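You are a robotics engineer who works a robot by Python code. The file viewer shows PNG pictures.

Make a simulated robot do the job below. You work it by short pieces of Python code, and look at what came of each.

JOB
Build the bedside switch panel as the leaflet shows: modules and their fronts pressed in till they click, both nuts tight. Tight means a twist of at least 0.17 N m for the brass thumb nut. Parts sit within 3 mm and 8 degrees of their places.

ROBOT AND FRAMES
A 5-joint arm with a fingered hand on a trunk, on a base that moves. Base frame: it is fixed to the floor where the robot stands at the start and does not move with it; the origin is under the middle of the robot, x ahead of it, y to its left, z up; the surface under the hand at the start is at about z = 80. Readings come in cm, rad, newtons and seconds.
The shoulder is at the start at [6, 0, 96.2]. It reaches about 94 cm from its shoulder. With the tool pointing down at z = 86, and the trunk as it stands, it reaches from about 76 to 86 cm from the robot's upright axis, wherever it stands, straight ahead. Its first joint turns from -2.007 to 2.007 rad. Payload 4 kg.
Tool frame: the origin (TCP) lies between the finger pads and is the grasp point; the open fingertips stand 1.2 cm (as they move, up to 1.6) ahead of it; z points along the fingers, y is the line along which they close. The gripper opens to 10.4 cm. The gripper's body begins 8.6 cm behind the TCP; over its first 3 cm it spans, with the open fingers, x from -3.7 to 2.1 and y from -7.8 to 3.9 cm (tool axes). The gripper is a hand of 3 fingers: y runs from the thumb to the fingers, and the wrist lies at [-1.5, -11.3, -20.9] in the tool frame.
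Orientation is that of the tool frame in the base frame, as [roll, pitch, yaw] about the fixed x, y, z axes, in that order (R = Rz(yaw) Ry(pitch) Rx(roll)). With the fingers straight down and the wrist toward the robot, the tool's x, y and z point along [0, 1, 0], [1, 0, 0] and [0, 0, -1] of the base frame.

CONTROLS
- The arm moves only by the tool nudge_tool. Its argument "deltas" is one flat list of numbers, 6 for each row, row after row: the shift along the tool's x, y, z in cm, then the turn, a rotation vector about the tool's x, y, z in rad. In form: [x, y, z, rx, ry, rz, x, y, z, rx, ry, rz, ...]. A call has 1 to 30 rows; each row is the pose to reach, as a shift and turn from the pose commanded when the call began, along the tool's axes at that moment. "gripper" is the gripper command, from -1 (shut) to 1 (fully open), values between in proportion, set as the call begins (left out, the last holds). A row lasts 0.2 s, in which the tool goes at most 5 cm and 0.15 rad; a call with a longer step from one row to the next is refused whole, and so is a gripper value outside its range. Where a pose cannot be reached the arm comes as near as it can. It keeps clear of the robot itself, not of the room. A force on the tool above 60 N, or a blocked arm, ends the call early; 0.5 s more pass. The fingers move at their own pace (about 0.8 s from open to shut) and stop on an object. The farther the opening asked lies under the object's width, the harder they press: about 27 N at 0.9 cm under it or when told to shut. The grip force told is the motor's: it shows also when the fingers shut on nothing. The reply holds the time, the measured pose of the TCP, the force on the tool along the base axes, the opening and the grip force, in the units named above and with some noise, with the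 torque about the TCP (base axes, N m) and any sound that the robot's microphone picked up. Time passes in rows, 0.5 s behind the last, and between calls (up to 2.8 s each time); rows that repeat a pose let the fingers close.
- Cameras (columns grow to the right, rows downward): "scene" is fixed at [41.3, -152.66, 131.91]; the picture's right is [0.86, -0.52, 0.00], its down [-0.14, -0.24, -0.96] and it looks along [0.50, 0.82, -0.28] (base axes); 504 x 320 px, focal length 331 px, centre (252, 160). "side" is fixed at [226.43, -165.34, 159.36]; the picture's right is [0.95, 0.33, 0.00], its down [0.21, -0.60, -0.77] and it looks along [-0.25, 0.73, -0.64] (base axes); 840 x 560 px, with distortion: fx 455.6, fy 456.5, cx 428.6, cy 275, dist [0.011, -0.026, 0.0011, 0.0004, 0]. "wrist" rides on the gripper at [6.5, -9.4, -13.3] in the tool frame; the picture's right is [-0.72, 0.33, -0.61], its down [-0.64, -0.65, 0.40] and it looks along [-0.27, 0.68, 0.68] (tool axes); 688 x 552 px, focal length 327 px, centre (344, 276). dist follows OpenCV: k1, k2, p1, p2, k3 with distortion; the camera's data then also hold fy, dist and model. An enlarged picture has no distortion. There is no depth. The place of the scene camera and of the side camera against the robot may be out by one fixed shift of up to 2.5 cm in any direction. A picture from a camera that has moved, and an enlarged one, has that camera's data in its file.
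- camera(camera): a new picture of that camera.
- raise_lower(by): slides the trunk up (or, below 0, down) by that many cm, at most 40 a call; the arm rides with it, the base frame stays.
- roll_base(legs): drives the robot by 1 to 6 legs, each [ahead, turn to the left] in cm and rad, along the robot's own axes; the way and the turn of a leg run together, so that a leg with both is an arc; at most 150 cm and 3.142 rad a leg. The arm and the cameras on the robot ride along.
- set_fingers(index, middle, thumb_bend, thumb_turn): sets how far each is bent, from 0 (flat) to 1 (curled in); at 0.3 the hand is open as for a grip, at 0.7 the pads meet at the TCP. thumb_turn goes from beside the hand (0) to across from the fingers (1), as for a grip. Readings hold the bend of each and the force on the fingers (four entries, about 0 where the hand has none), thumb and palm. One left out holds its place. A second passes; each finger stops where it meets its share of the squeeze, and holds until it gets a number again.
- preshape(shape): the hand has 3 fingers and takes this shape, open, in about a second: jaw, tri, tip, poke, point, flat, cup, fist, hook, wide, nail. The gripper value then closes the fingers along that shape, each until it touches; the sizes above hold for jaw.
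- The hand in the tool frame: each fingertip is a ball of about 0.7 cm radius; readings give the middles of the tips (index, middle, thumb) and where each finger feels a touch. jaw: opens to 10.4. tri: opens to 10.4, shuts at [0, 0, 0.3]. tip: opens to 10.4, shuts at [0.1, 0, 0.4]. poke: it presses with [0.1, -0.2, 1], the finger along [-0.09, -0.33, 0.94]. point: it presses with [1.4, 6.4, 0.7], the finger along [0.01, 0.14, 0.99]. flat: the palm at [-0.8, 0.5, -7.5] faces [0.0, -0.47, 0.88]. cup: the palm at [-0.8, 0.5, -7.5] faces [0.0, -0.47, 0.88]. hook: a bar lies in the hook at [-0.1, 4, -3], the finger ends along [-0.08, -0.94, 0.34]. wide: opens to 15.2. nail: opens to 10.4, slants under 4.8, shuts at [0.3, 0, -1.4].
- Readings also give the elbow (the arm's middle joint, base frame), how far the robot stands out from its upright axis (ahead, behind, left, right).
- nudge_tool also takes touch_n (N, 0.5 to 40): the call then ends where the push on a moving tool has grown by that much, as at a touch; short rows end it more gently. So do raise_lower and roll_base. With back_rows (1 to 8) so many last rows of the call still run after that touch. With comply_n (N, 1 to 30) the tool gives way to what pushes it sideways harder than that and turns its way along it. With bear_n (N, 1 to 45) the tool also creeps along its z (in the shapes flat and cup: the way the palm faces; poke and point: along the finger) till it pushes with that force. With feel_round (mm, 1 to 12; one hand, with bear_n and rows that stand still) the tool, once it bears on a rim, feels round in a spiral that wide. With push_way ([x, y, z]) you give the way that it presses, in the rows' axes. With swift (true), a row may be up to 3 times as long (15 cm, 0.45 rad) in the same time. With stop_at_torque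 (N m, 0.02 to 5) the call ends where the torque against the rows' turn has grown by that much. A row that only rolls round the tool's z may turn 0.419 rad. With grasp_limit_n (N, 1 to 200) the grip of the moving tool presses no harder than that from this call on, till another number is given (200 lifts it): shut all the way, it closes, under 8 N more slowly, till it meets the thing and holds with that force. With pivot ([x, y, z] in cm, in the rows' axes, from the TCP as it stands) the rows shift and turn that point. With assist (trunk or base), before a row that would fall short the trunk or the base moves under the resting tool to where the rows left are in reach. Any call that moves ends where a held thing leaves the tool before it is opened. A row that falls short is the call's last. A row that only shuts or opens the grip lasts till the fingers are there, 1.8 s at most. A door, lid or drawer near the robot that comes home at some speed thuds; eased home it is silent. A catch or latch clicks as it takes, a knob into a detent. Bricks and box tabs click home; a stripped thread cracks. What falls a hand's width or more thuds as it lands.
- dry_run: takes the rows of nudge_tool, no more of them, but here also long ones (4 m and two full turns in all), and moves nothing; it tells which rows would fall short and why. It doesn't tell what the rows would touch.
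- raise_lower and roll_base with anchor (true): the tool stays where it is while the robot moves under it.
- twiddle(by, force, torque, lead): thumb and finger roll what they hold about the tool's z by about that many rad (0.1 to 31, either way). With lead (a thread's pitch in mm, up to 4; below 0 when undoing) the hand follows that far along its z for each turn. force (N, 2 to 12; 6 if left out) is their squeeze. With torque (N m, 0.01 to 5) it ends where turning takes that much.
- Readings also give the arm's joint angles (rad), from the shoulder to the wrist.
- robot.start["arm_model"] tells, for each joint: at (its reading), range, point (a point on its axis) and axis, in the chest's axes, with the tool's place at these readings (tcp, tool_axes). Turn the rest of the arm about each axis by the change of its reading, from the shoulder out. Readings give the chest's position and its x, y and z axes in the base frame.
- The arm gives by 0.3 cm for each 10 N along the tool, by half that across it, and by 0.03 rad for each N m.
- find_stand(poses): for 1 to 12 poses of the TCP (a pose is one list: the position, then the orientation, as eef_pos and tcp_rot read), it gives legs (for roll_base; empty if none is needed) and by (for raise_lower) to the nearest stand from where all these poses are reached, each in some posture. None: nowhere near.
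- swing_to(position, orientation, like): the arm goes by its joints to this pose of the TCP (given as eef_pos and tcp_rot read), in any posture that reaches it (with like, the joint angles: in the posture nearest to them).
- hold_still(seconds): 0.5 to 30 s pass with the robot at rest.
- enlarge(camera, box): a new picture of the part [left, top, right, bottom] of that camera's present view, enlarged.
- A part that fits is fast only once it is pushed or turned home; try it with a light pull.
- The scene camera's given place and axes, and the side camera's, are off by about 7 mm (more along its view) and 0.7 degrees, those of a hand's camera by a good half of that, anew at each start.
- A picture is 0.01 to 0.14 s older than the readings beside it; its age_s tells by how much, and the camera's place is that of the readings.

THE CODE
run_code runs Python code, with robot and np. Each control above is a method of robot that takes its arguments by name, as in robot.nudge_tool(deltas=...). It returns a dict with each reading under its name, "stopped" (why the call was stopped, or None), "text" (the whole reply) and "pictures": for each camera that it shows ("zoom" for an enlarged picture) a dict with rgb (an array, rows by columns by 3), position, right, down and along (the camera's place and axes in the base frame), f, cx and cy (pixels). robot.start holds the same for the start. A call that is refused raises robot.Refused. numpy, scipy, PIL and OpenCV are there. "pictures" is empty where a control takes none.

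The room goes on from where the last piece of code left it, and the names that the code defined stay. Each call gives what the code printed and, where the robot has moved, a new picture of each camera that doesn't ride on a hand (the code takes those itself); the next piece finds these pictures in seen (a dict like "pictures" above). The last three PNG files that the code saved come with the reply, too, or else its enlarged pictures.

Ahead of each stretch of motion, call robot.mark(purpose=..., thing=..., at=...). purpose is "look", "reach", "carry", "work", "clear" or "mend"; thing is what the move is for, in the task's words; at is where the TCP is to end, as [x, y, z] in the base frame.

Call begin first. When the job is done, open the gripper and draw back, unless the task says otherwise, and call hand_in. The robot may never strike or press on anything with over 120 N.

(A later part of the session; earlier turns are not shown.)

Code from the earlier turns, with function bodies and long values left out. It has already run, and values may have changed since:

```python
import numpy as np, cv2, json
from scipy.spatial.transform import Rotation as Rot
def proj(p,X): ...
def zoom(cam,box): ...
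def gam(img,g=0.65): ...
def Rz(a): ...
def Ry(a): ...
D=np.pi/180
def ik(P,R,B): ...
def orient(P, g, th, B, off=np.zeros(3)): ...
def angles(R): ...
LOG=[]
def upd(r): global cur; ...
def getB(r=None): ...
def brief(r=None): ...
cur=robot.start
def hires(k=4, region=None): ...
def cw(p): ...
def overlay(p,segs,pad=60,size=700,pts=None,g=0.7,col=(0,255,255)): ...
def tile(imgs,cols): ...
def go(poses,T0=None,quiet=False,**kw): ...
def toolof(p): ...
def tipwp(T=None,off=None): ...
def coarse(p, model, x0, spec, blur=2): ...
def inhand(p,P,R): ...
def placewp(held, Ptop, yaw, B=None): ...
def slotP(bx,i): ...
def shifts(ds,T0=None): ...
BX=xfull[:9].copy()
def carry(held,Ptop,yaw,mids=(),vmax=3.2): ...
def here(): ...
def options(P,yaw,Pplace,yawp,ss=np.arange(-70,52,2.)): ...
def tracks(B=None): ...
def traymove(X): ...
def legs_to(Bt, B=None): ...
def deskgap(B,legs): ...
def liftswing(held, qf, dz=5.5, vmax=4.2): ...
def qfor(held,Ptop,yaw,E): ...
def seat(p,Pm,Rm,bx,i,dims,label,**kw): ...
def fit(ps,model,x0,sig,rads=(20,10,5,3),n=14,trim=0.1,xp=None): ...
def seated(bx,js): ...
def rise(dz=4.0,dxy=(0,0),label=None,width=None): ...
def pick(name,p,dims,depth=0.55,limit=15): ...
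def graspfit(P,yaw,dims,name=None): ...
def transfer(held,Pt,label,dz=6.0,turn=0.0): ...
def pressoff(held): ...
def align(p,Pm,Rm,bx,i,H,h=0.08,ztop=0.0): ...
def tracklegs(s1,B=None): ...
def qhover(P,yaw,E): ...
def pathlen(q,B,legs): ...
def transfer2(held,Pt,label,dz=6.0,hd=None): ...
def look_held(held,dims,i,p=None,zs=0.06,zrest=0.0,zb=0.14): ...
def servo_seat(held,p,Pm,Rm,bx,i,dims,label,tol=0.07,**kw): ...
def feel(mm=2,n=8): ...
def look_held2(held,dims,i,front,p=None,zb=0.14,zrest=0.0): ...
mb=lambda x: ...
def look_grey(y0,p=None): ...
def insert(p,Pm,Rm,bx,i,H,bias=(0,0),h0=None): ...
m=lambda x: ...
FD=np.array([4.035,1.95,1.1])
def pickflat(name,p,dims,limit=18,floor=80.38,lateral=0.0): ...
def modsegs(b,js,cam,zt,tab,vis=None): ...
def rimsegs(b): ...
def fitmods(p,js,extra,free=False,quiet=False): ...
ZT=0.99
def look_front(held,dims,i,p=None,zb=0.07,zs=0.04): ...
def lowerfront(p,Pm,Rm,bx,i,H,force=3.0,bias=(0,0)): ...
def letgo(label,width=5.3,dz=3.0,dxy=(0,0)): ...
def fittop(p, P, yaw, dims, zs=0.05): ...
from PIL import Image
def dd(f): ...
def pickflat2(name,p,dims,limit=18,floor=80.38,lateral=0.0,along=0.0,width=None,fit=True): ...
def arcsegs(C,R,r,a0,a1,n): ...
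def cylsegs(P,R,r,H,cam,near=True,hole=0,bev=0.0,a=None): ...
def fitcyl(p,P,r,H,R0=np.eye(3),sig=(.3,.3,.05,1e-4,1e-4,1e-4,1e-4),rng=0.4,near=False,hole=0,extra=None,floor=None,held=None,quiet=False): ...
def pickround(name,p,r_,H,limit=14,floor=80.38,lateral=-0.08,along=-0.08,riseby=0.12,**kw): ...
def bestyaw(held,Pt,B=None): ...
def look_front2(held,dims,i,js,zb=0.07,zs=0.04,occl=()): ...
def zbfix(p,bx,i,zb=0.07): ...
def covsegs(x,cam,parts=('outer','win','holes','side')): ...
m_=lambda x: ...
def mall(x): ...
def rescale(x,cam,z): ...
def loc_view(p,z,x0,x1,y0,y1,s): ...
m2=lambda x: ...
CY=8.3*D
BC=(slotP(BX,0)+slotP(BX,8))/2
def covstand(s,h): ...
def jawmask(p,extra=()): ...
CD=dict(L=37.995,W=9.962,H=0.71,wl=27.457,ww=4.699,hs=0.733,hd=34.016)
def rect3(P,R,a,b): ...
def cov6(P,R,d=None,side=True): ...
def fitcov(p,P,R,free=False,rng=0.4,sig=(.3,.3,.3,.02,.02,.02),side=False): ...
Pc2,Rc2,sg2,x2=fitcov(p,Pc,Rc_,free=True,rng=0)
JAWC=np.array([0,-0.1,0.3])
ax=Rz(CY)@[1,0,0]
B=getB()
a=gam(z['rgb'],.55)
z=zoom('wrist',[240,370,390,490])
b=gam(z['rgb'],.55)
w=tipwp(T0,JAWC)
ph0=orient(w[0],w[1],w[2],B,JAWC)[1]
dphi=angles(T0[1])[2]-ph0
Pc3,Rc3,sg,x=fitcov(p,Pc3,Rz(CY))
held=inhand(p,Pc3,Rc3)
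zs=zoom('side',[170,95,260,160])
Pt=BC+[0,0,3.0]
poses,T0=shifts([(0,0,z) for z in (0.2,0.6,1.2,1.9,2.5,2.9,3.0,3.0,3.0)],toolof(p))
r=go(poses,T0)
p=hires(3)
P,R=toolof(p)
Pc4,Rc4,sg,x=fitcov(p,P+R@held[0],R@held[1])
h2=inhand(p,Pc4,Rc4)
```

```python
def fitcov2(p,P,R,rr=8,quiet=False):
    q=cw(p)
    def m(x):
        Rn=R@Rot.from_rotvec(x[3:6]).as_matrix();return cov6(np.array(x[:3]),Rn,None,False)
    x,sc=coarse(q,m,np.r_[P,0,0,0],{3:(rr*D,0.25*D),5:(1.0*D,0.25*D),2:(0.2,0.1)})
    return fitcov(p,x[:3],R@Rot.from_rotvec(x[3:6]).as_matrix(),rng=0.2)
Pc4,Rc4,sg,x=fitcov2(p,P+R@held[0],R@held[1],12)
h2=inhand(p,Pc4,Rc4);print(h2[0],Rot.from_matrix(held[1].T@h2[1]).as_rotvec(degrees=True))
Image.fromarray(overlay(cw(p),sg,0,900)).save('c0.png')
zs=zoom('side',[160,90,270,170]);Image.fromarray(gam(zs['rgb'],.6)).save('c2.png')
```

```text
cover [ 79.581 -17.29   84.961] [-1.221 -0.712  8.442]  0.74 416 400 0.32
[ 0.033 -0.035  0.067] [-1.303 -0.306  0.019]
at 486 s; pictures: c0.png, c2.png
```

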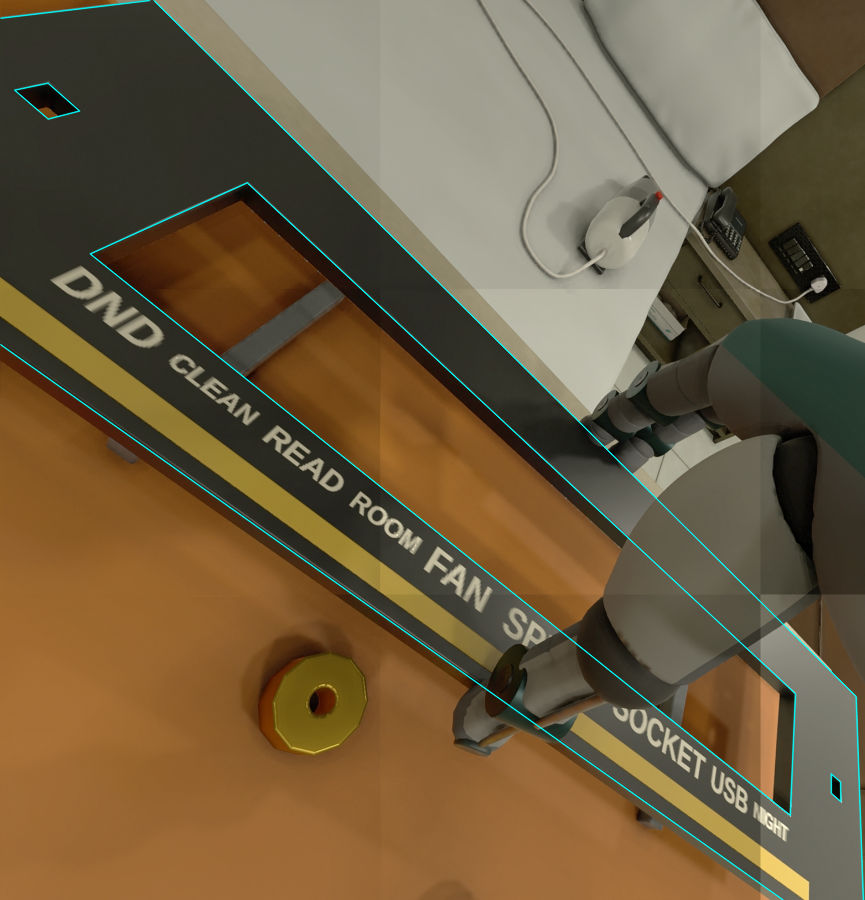

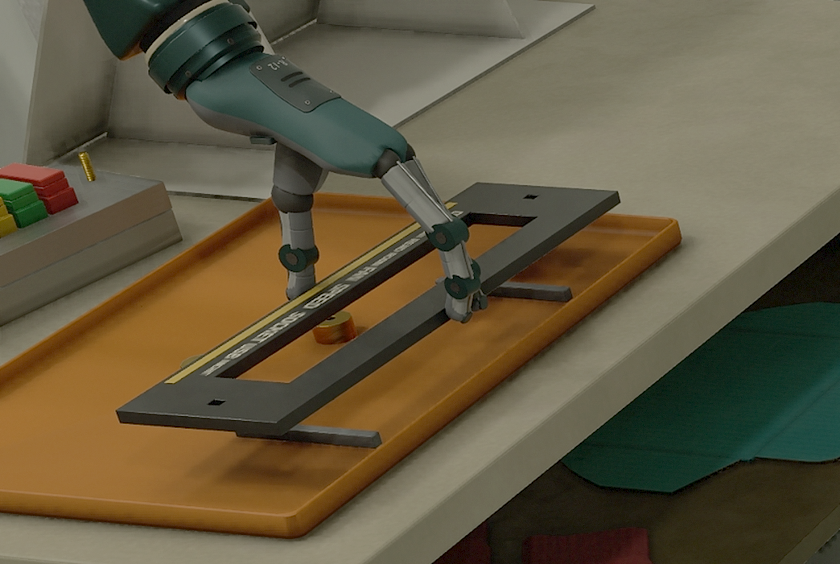

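```python
held=h2
Pt=np.array([BC[0],BC[1],87.35])
w1,dt=placewp(held,Pt,BX[3]);print(w1,dt)
r=carry(held,Pt,BX[3],mids=(lambda w,t:(np.array([w[0][0]-2.5,w[0][1]-0.4,88.8]),w[1]-.5*D,w[2]),lambda w,t:(np.array([t[0][0]+1.0,t[0][1],89.0]),t[1],t[2])),vmax=3.0)
p=hires(3);jawmask(p);P,R=toolof(p)
Pc4,Rc4,sg,x=fitcov2(p,P+R@held[0],R@held[1],4)
h2=inhand(p,Pc4,Rc4);print(h2[0],Rot.from_matrix(held[1].T@h2[1]).as_rotvec(degrees=True))
Image.fromarray(overlay(cw(p),sg,0,1100)).save('c0.png')
```

```text
(array([ 46.54 , -23.288,  87.35 ]), np.float64(-0.033291491367452776), np.float64(-0.005378314571676266)) 1.4961084688040605
tilt left 1.5
t 490.3 P [ 46.5  -23.43  87.25] ang [-1.699 -0.206 -2.292] F [-0.4, 0.7, -1.8] M [0.03, 0.0, 0.01] w 9.34 gf 27.1 stop None {'mean force': [-0.71, -0.62, -1.43], 'touch': [[0.62, 5.09, 0.06], [-1.07, 5.15, 0.28], [0.09, -4.88, 0.09]], "joints allow a turn about the tool's z of": [0.0, 0.0], 'stops so far': 2}
cover [ 46.543 -23.568  86.952] [ 0.669 -0.48  -1.513]  0.75 416 413 0.37
[ 0.076 -0.029  0.157] [-0.592 -0.358 -0.09 ]
at 490 s; pictures: scene, side, c0.png
```

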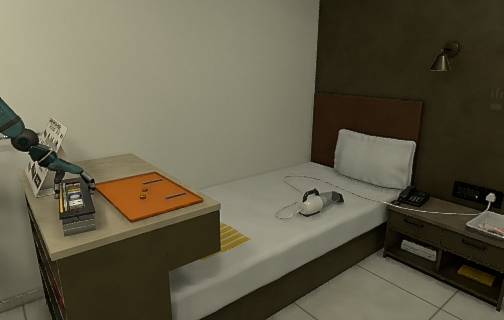

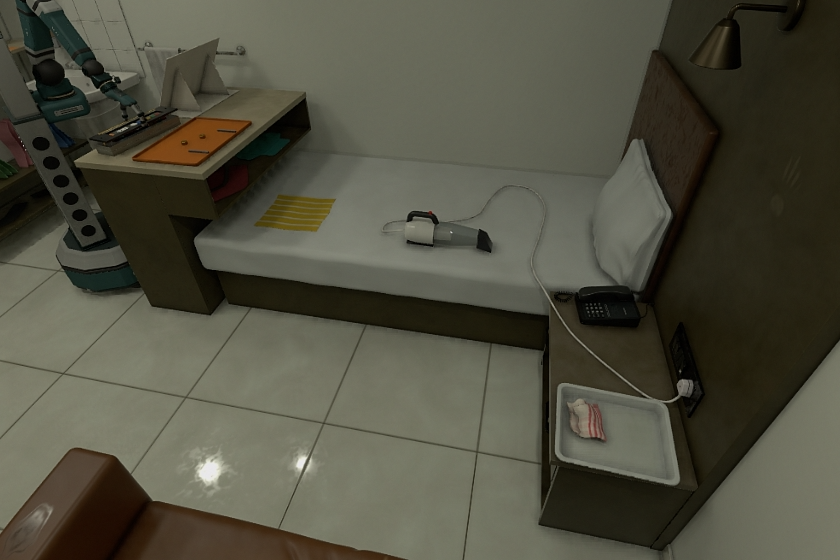

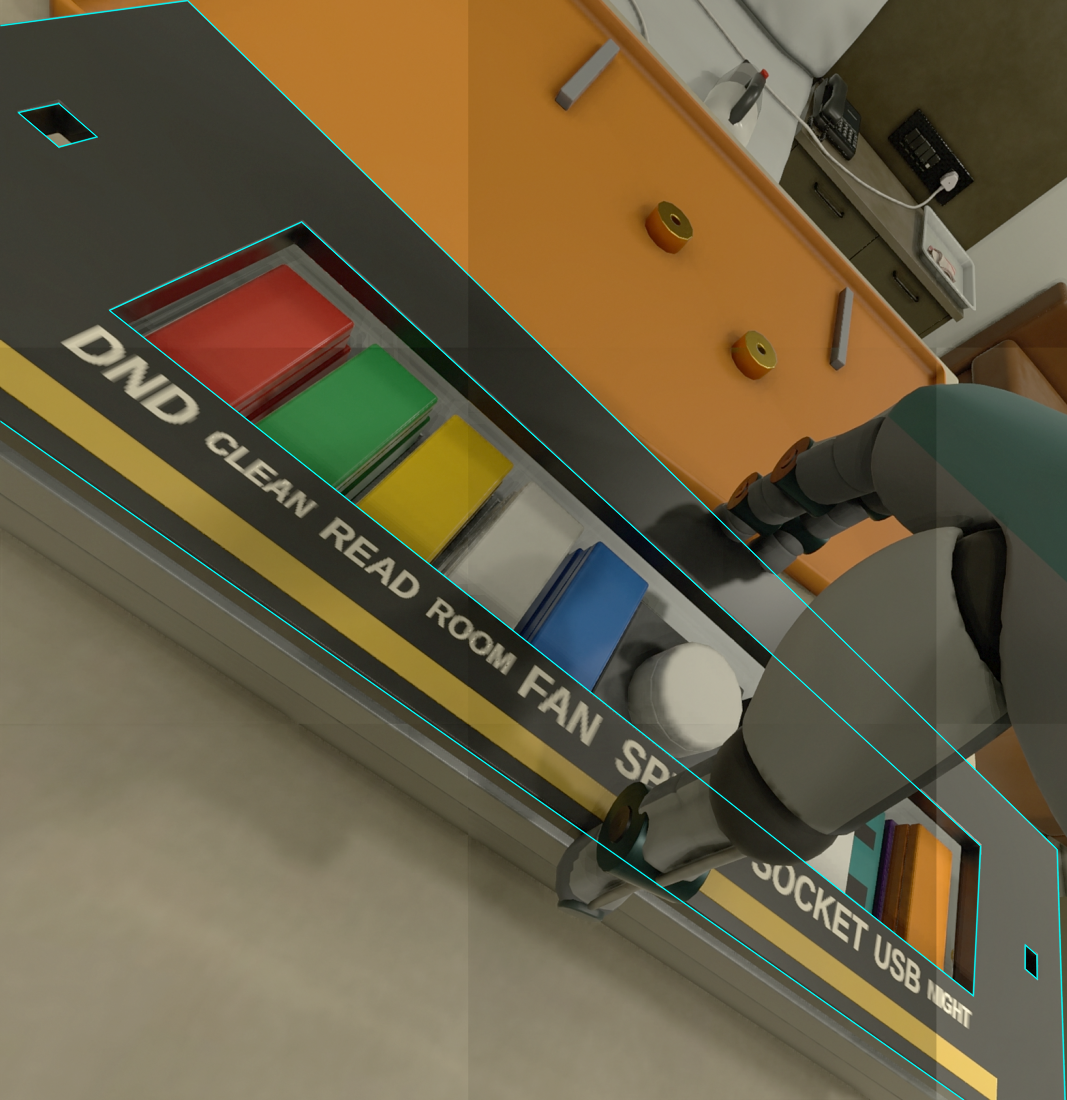

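```python
OFF9=np.array([(Rz(BX[3]).T@(slotP(BX,j)-BC))[1] for j in range(9)]);print(OFF9)
def covmask(p,Pc,Rc):
    q=cw(p);m=jawmask(p).copy();k=p['f']/327.3
    def poly(a,b,dz):return proj(q,np.array([Pc+Rc@np.array([i*a/2,j*b/2,dz]) for i,j in((-1,-1),(1,-1),(1,1),(-1,1))])).astype(np.int32)
    o=np.zeros_like(m);cv2.fillConvexPoly(o,cv2.convexHull(np.vstack([poly(CD['W'],CD['L'],0),poly(CD['W'],CD['L'],-CD['H'])])),1)
    a=np.zeros_like(m);cv2.fillConvexPoly(a,poly(CD['ww'],CD['wl'],0),1);b=np.zeros_like(m);cv2.fillConvexPoly(b,poly(CD['ww'],CD['wl'],-CD['H']),1)
    return m,o,a,b
def frontsegs(C,R,js=(0,1,2,3,4,8),shrink=0.0):
    s=[]
    for j in js:s+=rect3(C+R@[0,OFF9[j],ZT+FD[2]],R,FD[0]-shrink,FD[1]-shrink)
    return s
def fitbox_through(p,Pc,Rc,C0=None,edge=True,quiet=False):
    q=cw(p);m,o,a,b=covmask(p,Pc,Rc);R0=Rz(BX[3]);C0=BC if C0 is None else C0
    lowbottom=(Pc[2]-CD['H'])>C0[2]+ZT+FD[2]
    free=(a&b) if lowbottom else a
    p['_mask']=cv2.dilate((m|(o&(1-free))).astype(np.uint8),np.ones((7,7),np.uint8))
    def mod(x):
        R=Rot.from_rotvec(x[3:6]).as_matrix()@R0;C=np.array(x[:3]);s=frontsegs(C,R)
        if edge:s+=[(C+R@[-BX[8]/2,y0,0],C+R@[-BX[8]/2,y0+9.2,0]) for y0 in(-18.4,-9.2,0,9.2)]
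        return s
    x,sc=coarse(q,lambda x:frontsegs(np.array(x[:3]),R0),np.r_[C0,0,0,0],{0:(0.4,0.04),1:(0.4,0.04)})
    x,inf=fit(q,mod,x,np.array([.3,.3,.2,.01,.004,.01]),rads=(8,5,3),n=20,trim=0.06)
    R=Rot.from_rotvec(x[3:6]).as_matrix()@R0;C=x[:3]
    if not quiet:print('box',C,Rot.from_matrix(R).as_euler('xyz',degrees=True),round(sc,2),inf['n'],inf['inl'],inf['med'])
    o=[R.T@(Pc+Rc@[0,k*CD['hd']/2,-CD['H']]-C)-[0,k*17.0,0] for k in(1,-1)]
    print('holes (bottom) against stud feet: +y',o[0],' -y',o[1])
    return C,R,mod(x),o
C_,Rb,sb,o=fitbox_through(p,Pc4,Rc4,edge=False)
C_,Rb,sb,o=fitbox_through(p,Pc4,Rc4,edge=True)
im=overlay(cw(p),sb,10,1400);Image.fromarray(im[:im.shape[0]*3//5,:im.shape[1]*3//5]).save('c0.png');Image.fromarray(im[im.shape[0]//2:,im.shape[1]//2:]).save('c1.png')
```

```text
[ 12.494   9.995   7.496   4.997   2.499  -1.249  -6.247  -9.995 -12.494]
box [ 46.71  -23.448  83.909] [ 0.18   0.195 -1.805] 0.9 477 378 0.44
holes (bottom) against stud feet: +y [-0.254 -0.102  2.478]  -y [-0.076 -0.116  2.188]
box [ 46.553 -23.443  83.897] [ 0.108  0.242 -1.664] 0.9 403 358 0.44
holes (bottom) against stud feet: +y [-0.057 -0.105  2.511]  -y [ 0.037 -0.119  2.179]
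at 490 s; pictures: c0.png, c1.png
```

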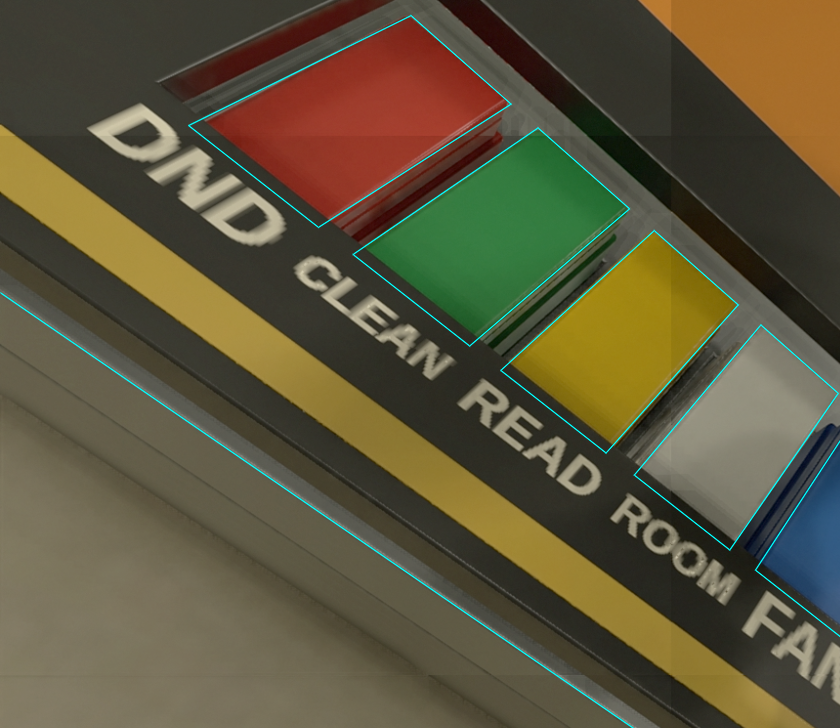

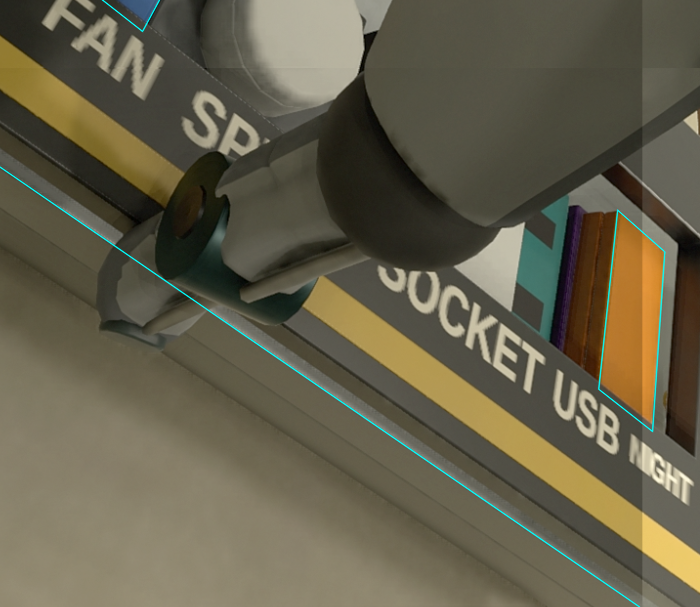

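```python
def covposes(p,Pc,steps):
    T0=toolof(p);B=getB();g,th,ph=angles(T0[1]);off=T0[1].T@(Pc-T0[0]);_,ph0=orient(Pc,g,th,B,off);o=[]
    for dx,dy,dz,dg,dt in steps:
        X=Pc+Rz(BX[3])@[dx,dy,dz];R,_=orient(X,g+dg,th+dt,B,off);R=R@Ry(ph-ph0);o.append((X-R@off,R))
    return o,T0
def lookcov(rr=3):
    global held
    p=hires(3);jawmask(p);P,R=toolof(p)
    Pc,Rc,sg,x=fitcov2(p,P+R@held[0],R@held[1],rr);held=inhand(p,Pc,Rc)
    C,Rb,sb,o=fitbox_through(p,Pc,Rc,C0=C_,edge=True)
    print('in hand',held[0],'tilt vs box',Rot.from_matrix(Rb.T@Rc).as_euler('xyz',degrees=True))
    return p,Pc,Rc,o,overlay(cw(p),sg+sb,0,1000)
held=h2
poses,T0=covposes(p,Pc4,[(0.005,0.06,-0.05,-0.08*D,0.15*D),(0.01,0.11,-0.2,-0.16*D,0.4*D),(0.01,0.11,-0.36,-0.16*D,0.5*D)])
robot.mark(purpose='work',thing='cover plate',at=[BC[0],BC[1],84.75])
r=go(poses,T0,touch_n=3)
p,Pc4,Rc4,o,im=lookcov();Image.fromarray(im).save('c0.png')
```

```text
t 491.3 P [ 46.4  -23.32  86.81] ang [-2.115  0.206 -1.948] F [-0.9, -1.0, -1.7] M [0.0, 0.04, 0.0] w 9.3 gf 26.8 stop None {'touch': [[0.64, 4.99, 0.04], [-1.09, 5.04, 0.43], [-0.11, -4.95, 0.03]], "joints allow a turn about the tool's z of": [0.0, 0.0], 'stops so far': 2}
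cover [ 46.518 -23.253  86.644] [ 0.704  0.091 -1.899]  0.73 416 408 0.35
box [ 46.528 -23.238  83.922] [ 0.045  0.795 -1.738] 0.99 529 384 0.84
holes (bottom) against stud feet: +y [0.006 0.001 2.207]  -y [-0.084 -0.012  1.815]
in hand [ 0.07  -0.015  0.147] tilt vs box [ 0.661 -0.704 -0.16 ]
at 491 s; pictures: scene, side, c0.png
```

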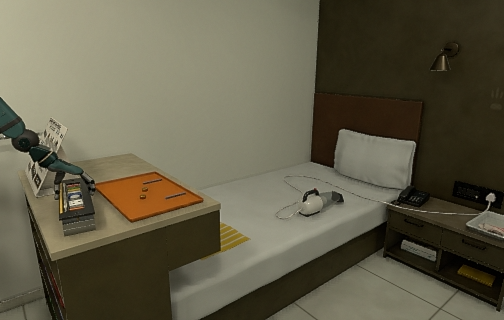

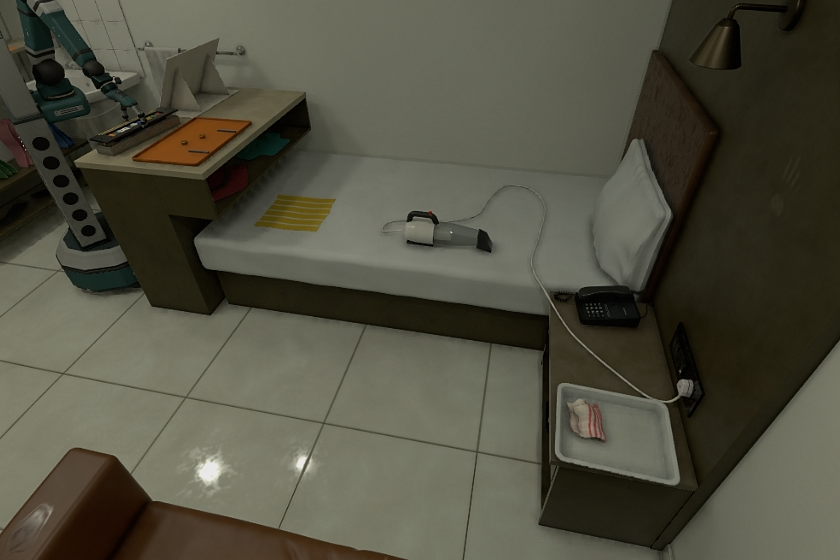

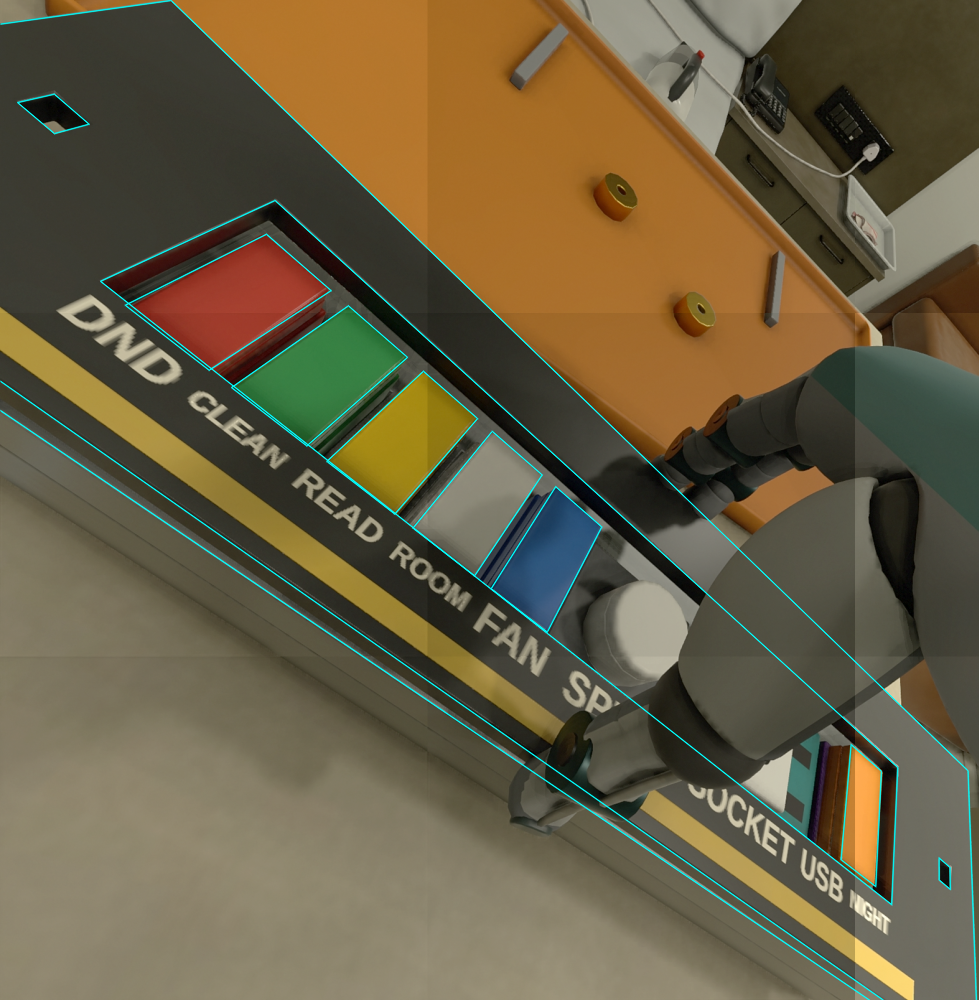

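```python
def frontsegs(C,R,js=(0,1,2,3,4,8),shrink=0.0):
    s=[]
    for j in js:
        c_=C+R@[0,OFF9[j],ZT+FD[2]];a,b=FD[0]/2,FD[1]/2
        s+=[(c_+R@[a,-b,0],c_+R@[a,b,0]),(c_+R@[-1.2,b,0],c_+R@[a,b,0]),(c_+R@[-1.2,-b,0],c_+R@[a,-b,0])]
    return s
C2_,Rb,sb,o=fitbox_through(p,Pc4,Rc4,C0=C_,edge=True)
C2_,Rb,sb,o=fitbox_through(p,Pc4,Rc4,C0=C2_,edge=True)
C3_,Rb3,sb3,o3=fitbox_through(p,Pc4,Rc4,C0=C2_,edge=False)
im=overlay(cw(p),sb,10,1500);Image.fromarray(im[:im.shape[0]*3//5,:im.shape[1]*3//5]).save('c0.png');Image.fromarray(im[im.shape[0]//2:,im.shape[1]//2:]).save('c1.png')
```

```text
box [ 46.551 -23.241  83.93 ] [ 0.084  0.    -1.522] 1.0 390 331 0.62
holes (bottom) against stud feet: +y [0.078 0.005 2.187]  -y [-0.147 -0.008  1.819]
box [ 46.551 -23.241  83.93 ] [ 0.084 -0.    -1.522] 1.0 390 331 0.61
holes (bottom) against stud feet: +y [0.078 0.005 2.187]  -y [-0.147 -0.008  1.819]
box [ 46.546 -23.242  83.937] [ 0.13  -0.388 -1.47 ] 1.0 360 306 0.51
holes (bottom) against stud feet: +y [0.113 0.008 2.167]  -y [-0.145 -0.005  1.827]
at 491 s; pictures: c0.png, c1.png
```

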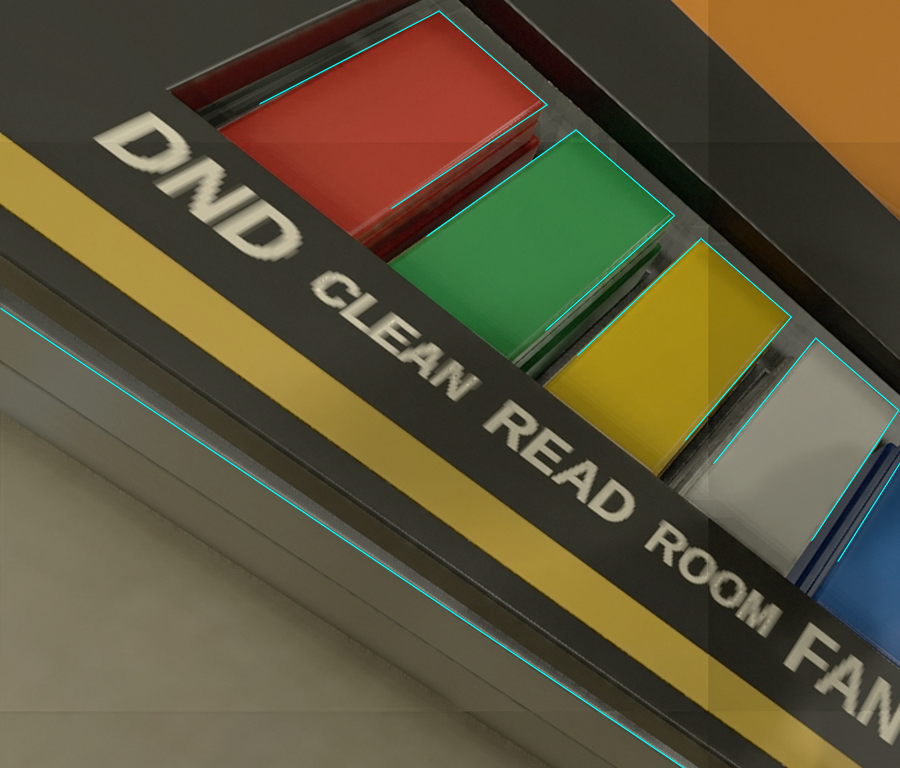

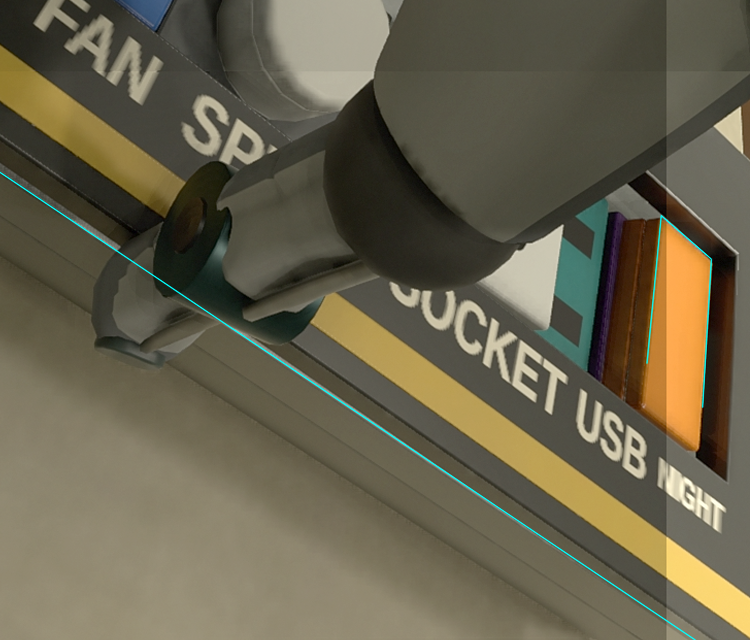

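```python
C_=C2_.copy()
poses,T0=covposes(p,Pc4,[(0.025,0,-0.01,0.22*D,0),(0.04,0,-0.03,0.36*D,0)])
r=go(poses,T0,touch_n=3)
p,Pc4,Rc4,o,im=lookcov()
Image.fromarray(im).save('c0.png')
```

```text
t 491.9 P [ 46.59 -23.38  86.99] ang [-1.829  0.206 -2.12 ] F [-0.7, -0.1, -1.8] M [0.0, 0.03, -0.01] w 9.3 gf 27.2 stop None {'touch': [[0.61, 5.06, 0.1], [-1.08, 5.09, 0.42], [0.1, -5.01, 0.13]], "joints allow a turn about the tool's z of": [0.0, 0.0], 'stops so far': 2}
cover [ 46.596 -23.195  86.794] [ 0.442  0.143 -1.719]  0.73 416 407 0.34
box [ 46.578 -23.177  84.07 ] [-0.019 -0.078 -1.277] 0.98 413 318 0.71
holes (bottom) against stud feet: +y [ 0.151 -0.007  2.151]  -y [-0.113 -0.021  1.878]
in hand [ 0.069 -0.018  0.145] tilt vs box [ 0.461  0.221 -0.442]
at 492 s; pictures: scene, side, c0.png
```

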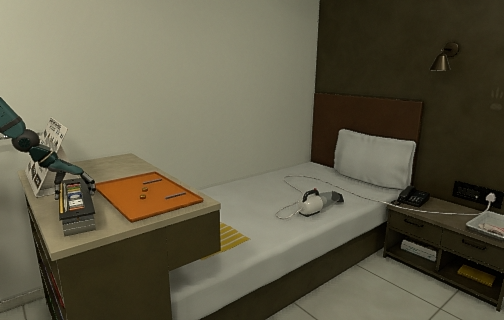

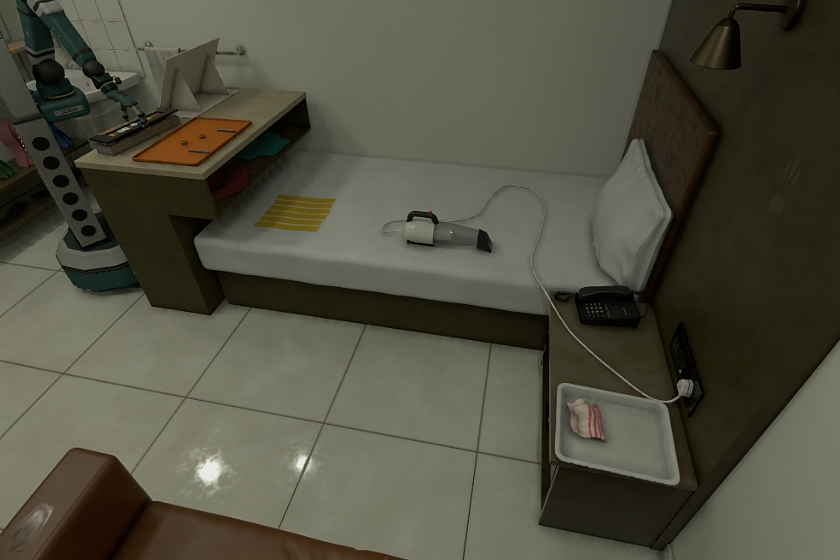

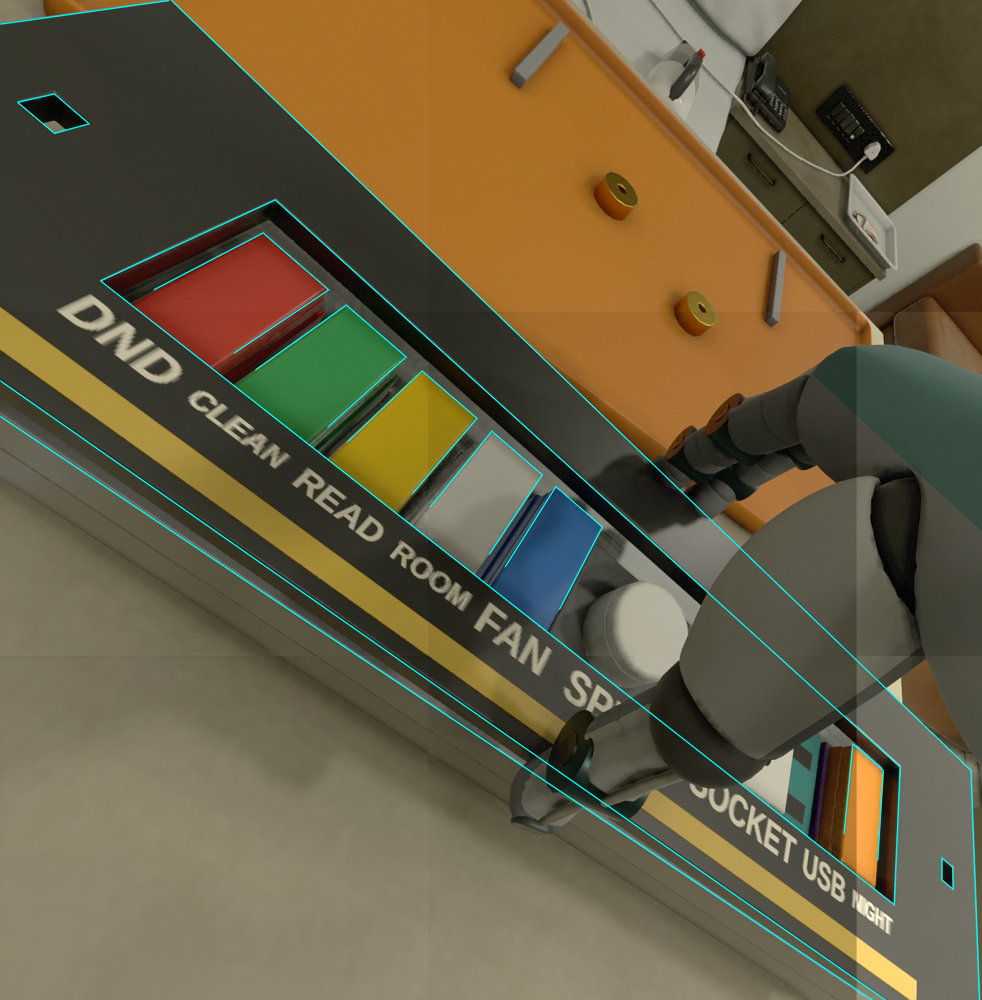

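```python
print(type(LOG),len(LOG));dd(upd)
for r_ in LOG[-6:]:
    print(r_['clock'],r_['joint angles'],r_['eef_pos']) if isinstance(r_,dict) else print(r_)
B=getB()
for dg in (0,0.36,1.0):
    ps,T0=covposes(p,Pc4,[(0,0,0,dg*D,0)]);print(dg,ik(*ps[0],B)/D)
```

```text
<class 'list'> 193
upd 'eef_pos' r contains0 pop_jump r =cur LOG append|self r items|self call0 get_iter k v build_ma0 get_iter for_iter15 unpack_s2 =k, v k 'pictures' compare_119 pop_jump jump_bac k, v map_add2 jump_bac end_for =v =k call1 r return_v =v =k reraise0

482.1 [1.066, 1.105, 0.0, 0.951, 0.0, 0.419, -0.136] [79.64, -17.52, 81.96]
483.4 [1.066, 1.107, 0.0, 0.946, 0.0, 0.426, -0.136] [79.63, -17.46, 82.06]
486.0 [1.066, 1.059, 0.0, 0.948, 0.0, 0.468, -0.136] [79.66, -17.43, 84.87]
490.3 [1.183, 0.206, 0.0, 2.391, 0.0, -0.108, -0.066] [46.5, -23.43, 87.25]
491.3 [1.182, 0.218, 0.0, 2.388, 0.0, -0.106, -0.056] [46.4, -23.32, 86.81]
491.9 [1.182, 0.218, 0.0, 2.382, 0.0, -0.105, -0.059] [46.59, -23.38, 86.99]
0 [ 67.467  12.461 136.66   -6.06   -3.195]
0.36 [ 67.432  12.461 136.652  -6.063  -3.602]
1.0 [ 67.37   12.459 136.64   -6.074  -4.327]
at 492 s; pictures: none, as the robot has not moved
```

```python
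poses,T0=covposes(p,Pc4,[(-0.01,0.005,-0.04,0.25*D,0),(-0.015,0.012,-0.08,0.42*D,0)])
r=go(poses,T0,touch_n=3);print(r['joint angles'])
p,Pc4,Rc4,o,im=lookcov()
Image.fromarray(im).save('c0.png')
```

```text
t 492.7 P [ 46.6  -23.39  86.86] ang [-1.297 -0.206 -2.521] F [-0.4, 0.1, -1.5] M [0.04, -0.02, 0.01] w 9.3 gf 26.6 stop None {'touch': [[0.6, 5.1, 0.05], [-1.05, 5.1, 0.33], [0.02, -4.98, 0.08]], "joints allow a turn about the tool's z of": [0.0, 0.0], 'stops so far': 2}
[1.18, 0.222, 0.0, 2.388, 0.0, -0.119, -0.072]
cover [ 46.688 -23.228  86.607] [-0.115 -0.22  -1.098]  0.73 416 411 0.32
box [ 46.525 -23.226  83.952] [ 0.097  0.442 -1.728] 1.0 410 336 0.51
holes (bottom) against stud feet: +y [-0.036  0.011  1.882]  -y [ 0.337 -0.002  2.011]
in hand [ 0.068 -0.018  0.146] tilt vs box [-0.217 -0.661  0.631]
at 493 s; pictures: scene, side, c0.png
```

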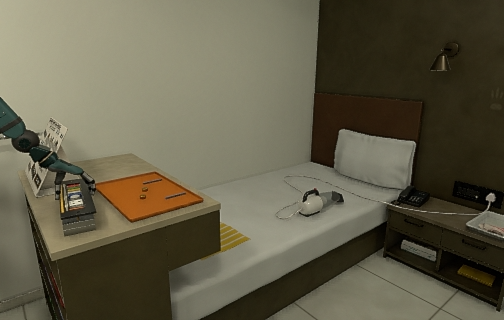

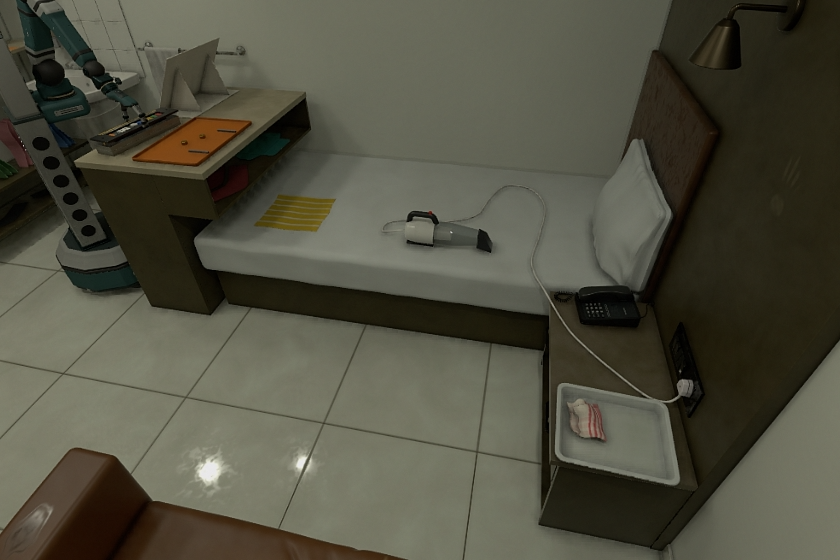

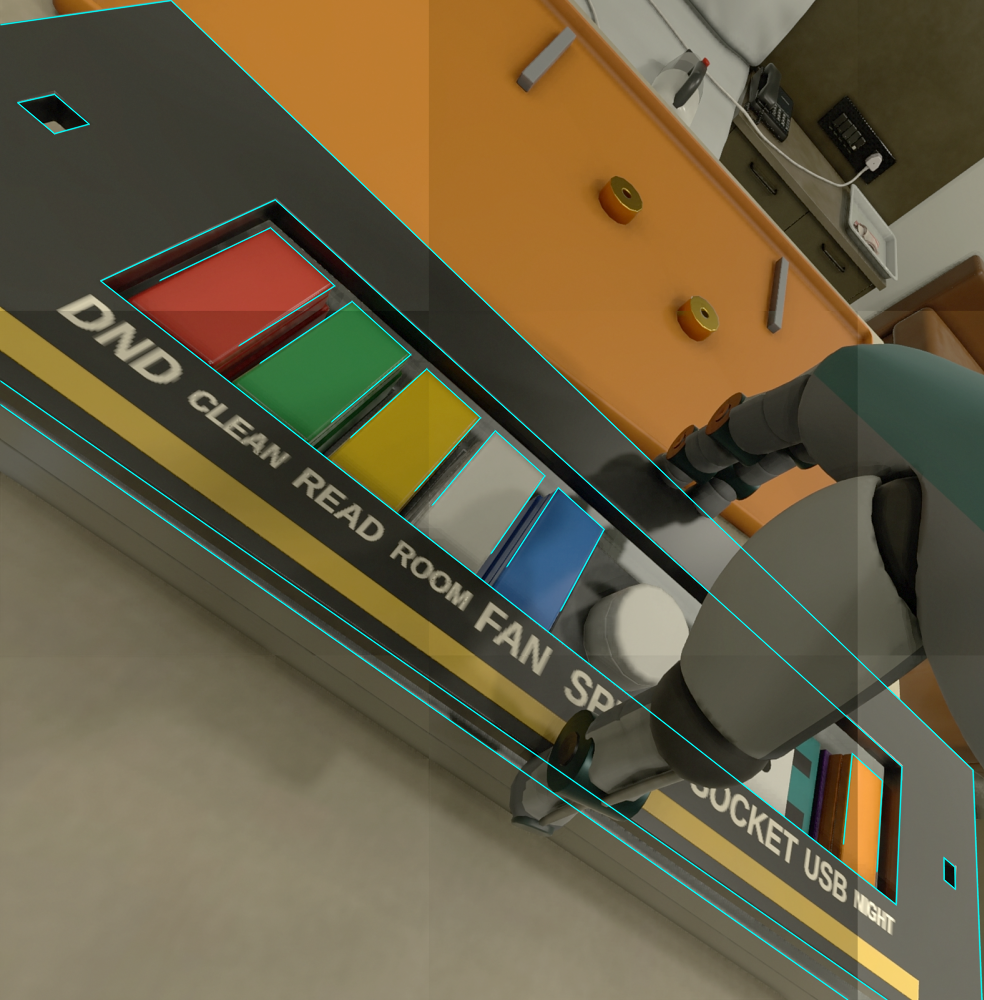

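```python
poses,T0=covposes(p,Pc4,[(0.01,0,-z,0,0) for z in (0.12,0.26,0.40,0.52,0.6)])
r=go(poses,T0,touch_n=4);print(r['joint angles'])
p,Pc4,Rc4,o,im=lookcov()
Image.fromarray(im).save('c0.png')
```

```text
t 494.0 P [ 46.57 -23.24  86.22] ang [-1.297 -0.206 -2.521] F [0.6, 0.0, -1.4] M [-0.03, 0.02, 0.01] w 9.3 gf 27.1 stop None {'touch': [[0.61, 5.14, 0.12], [-1.11, 5.06, 0.39], [-0.01, -4.87, 0.05]], "joints allow a turn about the tool's z of": [0.0, 0.0], 'stops so far': 2}
[1.18, 0.237, 0.0, 2.391, 0.0, -0.138, -0.072]
cover [ 46.671 -23.168  86.106] [-1.501 -0.266 -1.064]  0.74 417 402 0.41
box [ 46.544 -23.177  84.024] [ 0.225 -0.584 -1.601] 1.0 395 322 0.46
holes (bottom) against stud feet: +y [-0.018 -0.001  0.86 ]  -y [ 0.306 -0.     1.881]
in hand [ 0.063 -0.015  0.15 ] tilt vs box [-1.72   0.32   0.536]
at 494 s; pictures: scene, side, c0.png
```

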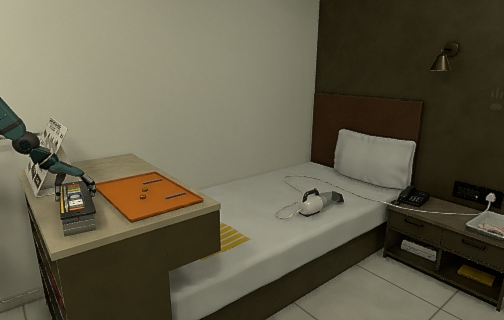

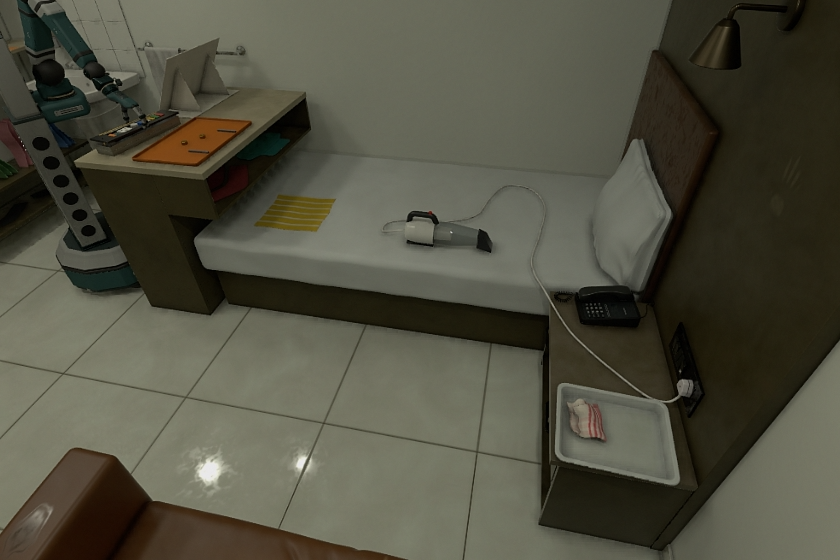

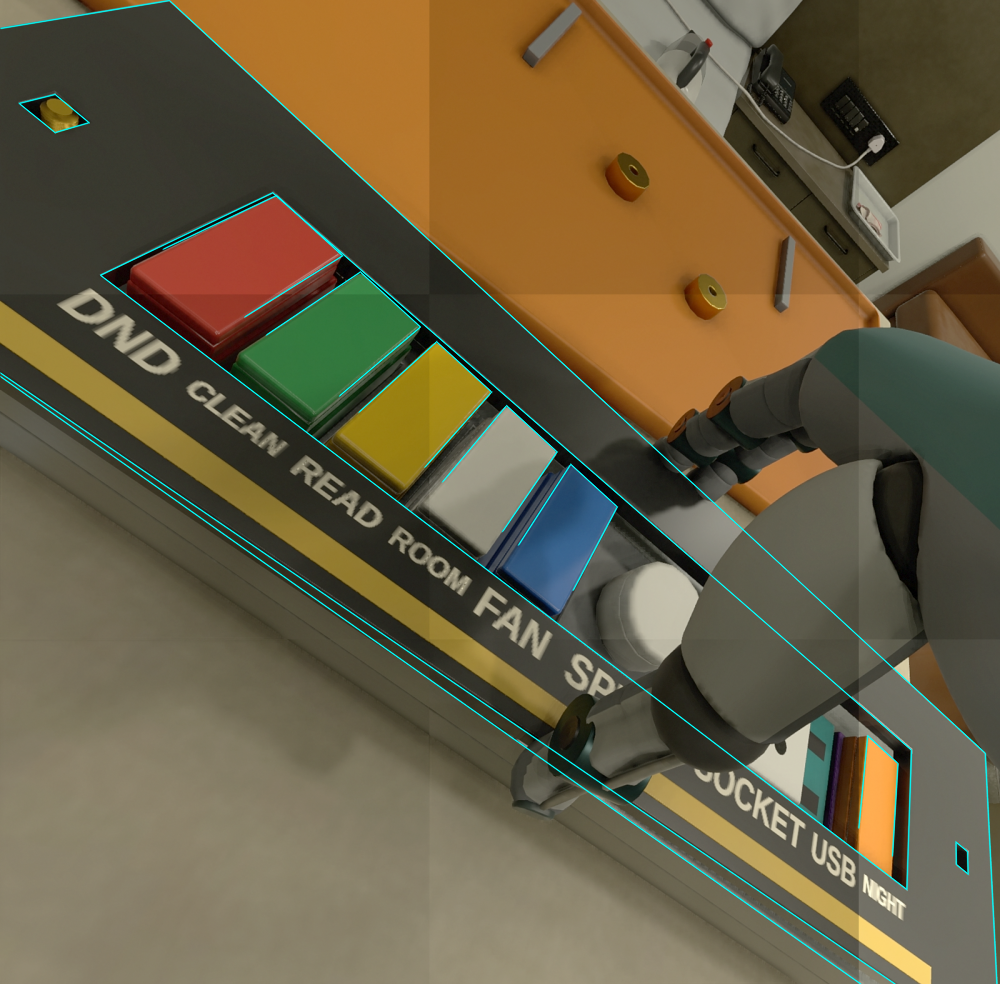

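```python
steps=[(-0.22*k,0,-0.26*k,-0.7*D*k,0) for k in np.linspace(1/6,1,6)]+[(-0.22,0,-0.36,-0.7*D,0),(-0.22,0,-0.44,-0.7*D,0)]
poses,T0=covposes(p,Pc4,steps)
r=go(poses,T0,touch_n=6);print(r['joint angles'])
p=hires(3);jawmask(p);P,R=toolof(p)
Pc4,Rc4,sg,x=fitcov2(p,P+R@held[0],R@held[1],5);held=inhand(p,Pc4,Rc4)
C,Rb,sb,o=fitbox_through(p,Pc4,Rc4,C0=C_,edge=False)
Image.fromarray(overlay(cw(p),sg+sb,0,1000)).save('c0.png')
```

```text
t 495.8 P [ 46.4 -23.2  85.8] ang [-1.821 -0.023 -2.005] F [2.6, -0.3, 2.3] M [0.01, -0.11, -0.08] w 9.37 gf 26.9 stop None {'touch': [[0.55, 5.03, 0.1], [-1.13, 5.07, 0.33], [0.01, -4.91, 0.14]], "joints allow a turn about the tool's z of": [0.0, 0.0], 'stops so far': 2}
[1.18, 0.243, 0.0, 2.396, 0.0, -0.145, -0.059]
cover [ 46.402 -23.169  85.793] [ 0.038 -0.218 -1.663]  0.74 405 351 0.39
box [ 46.499 -23.151  84.037] [ 0.137 -0.452 -1.538] 1.0 358 297 0.45
holes (bottom) against stud feet: +y [-0.048 -0.009  1.017]  -y [-0.123 -0.025  1.077]
at 496 s; pictures: scene, side, c0.png
```

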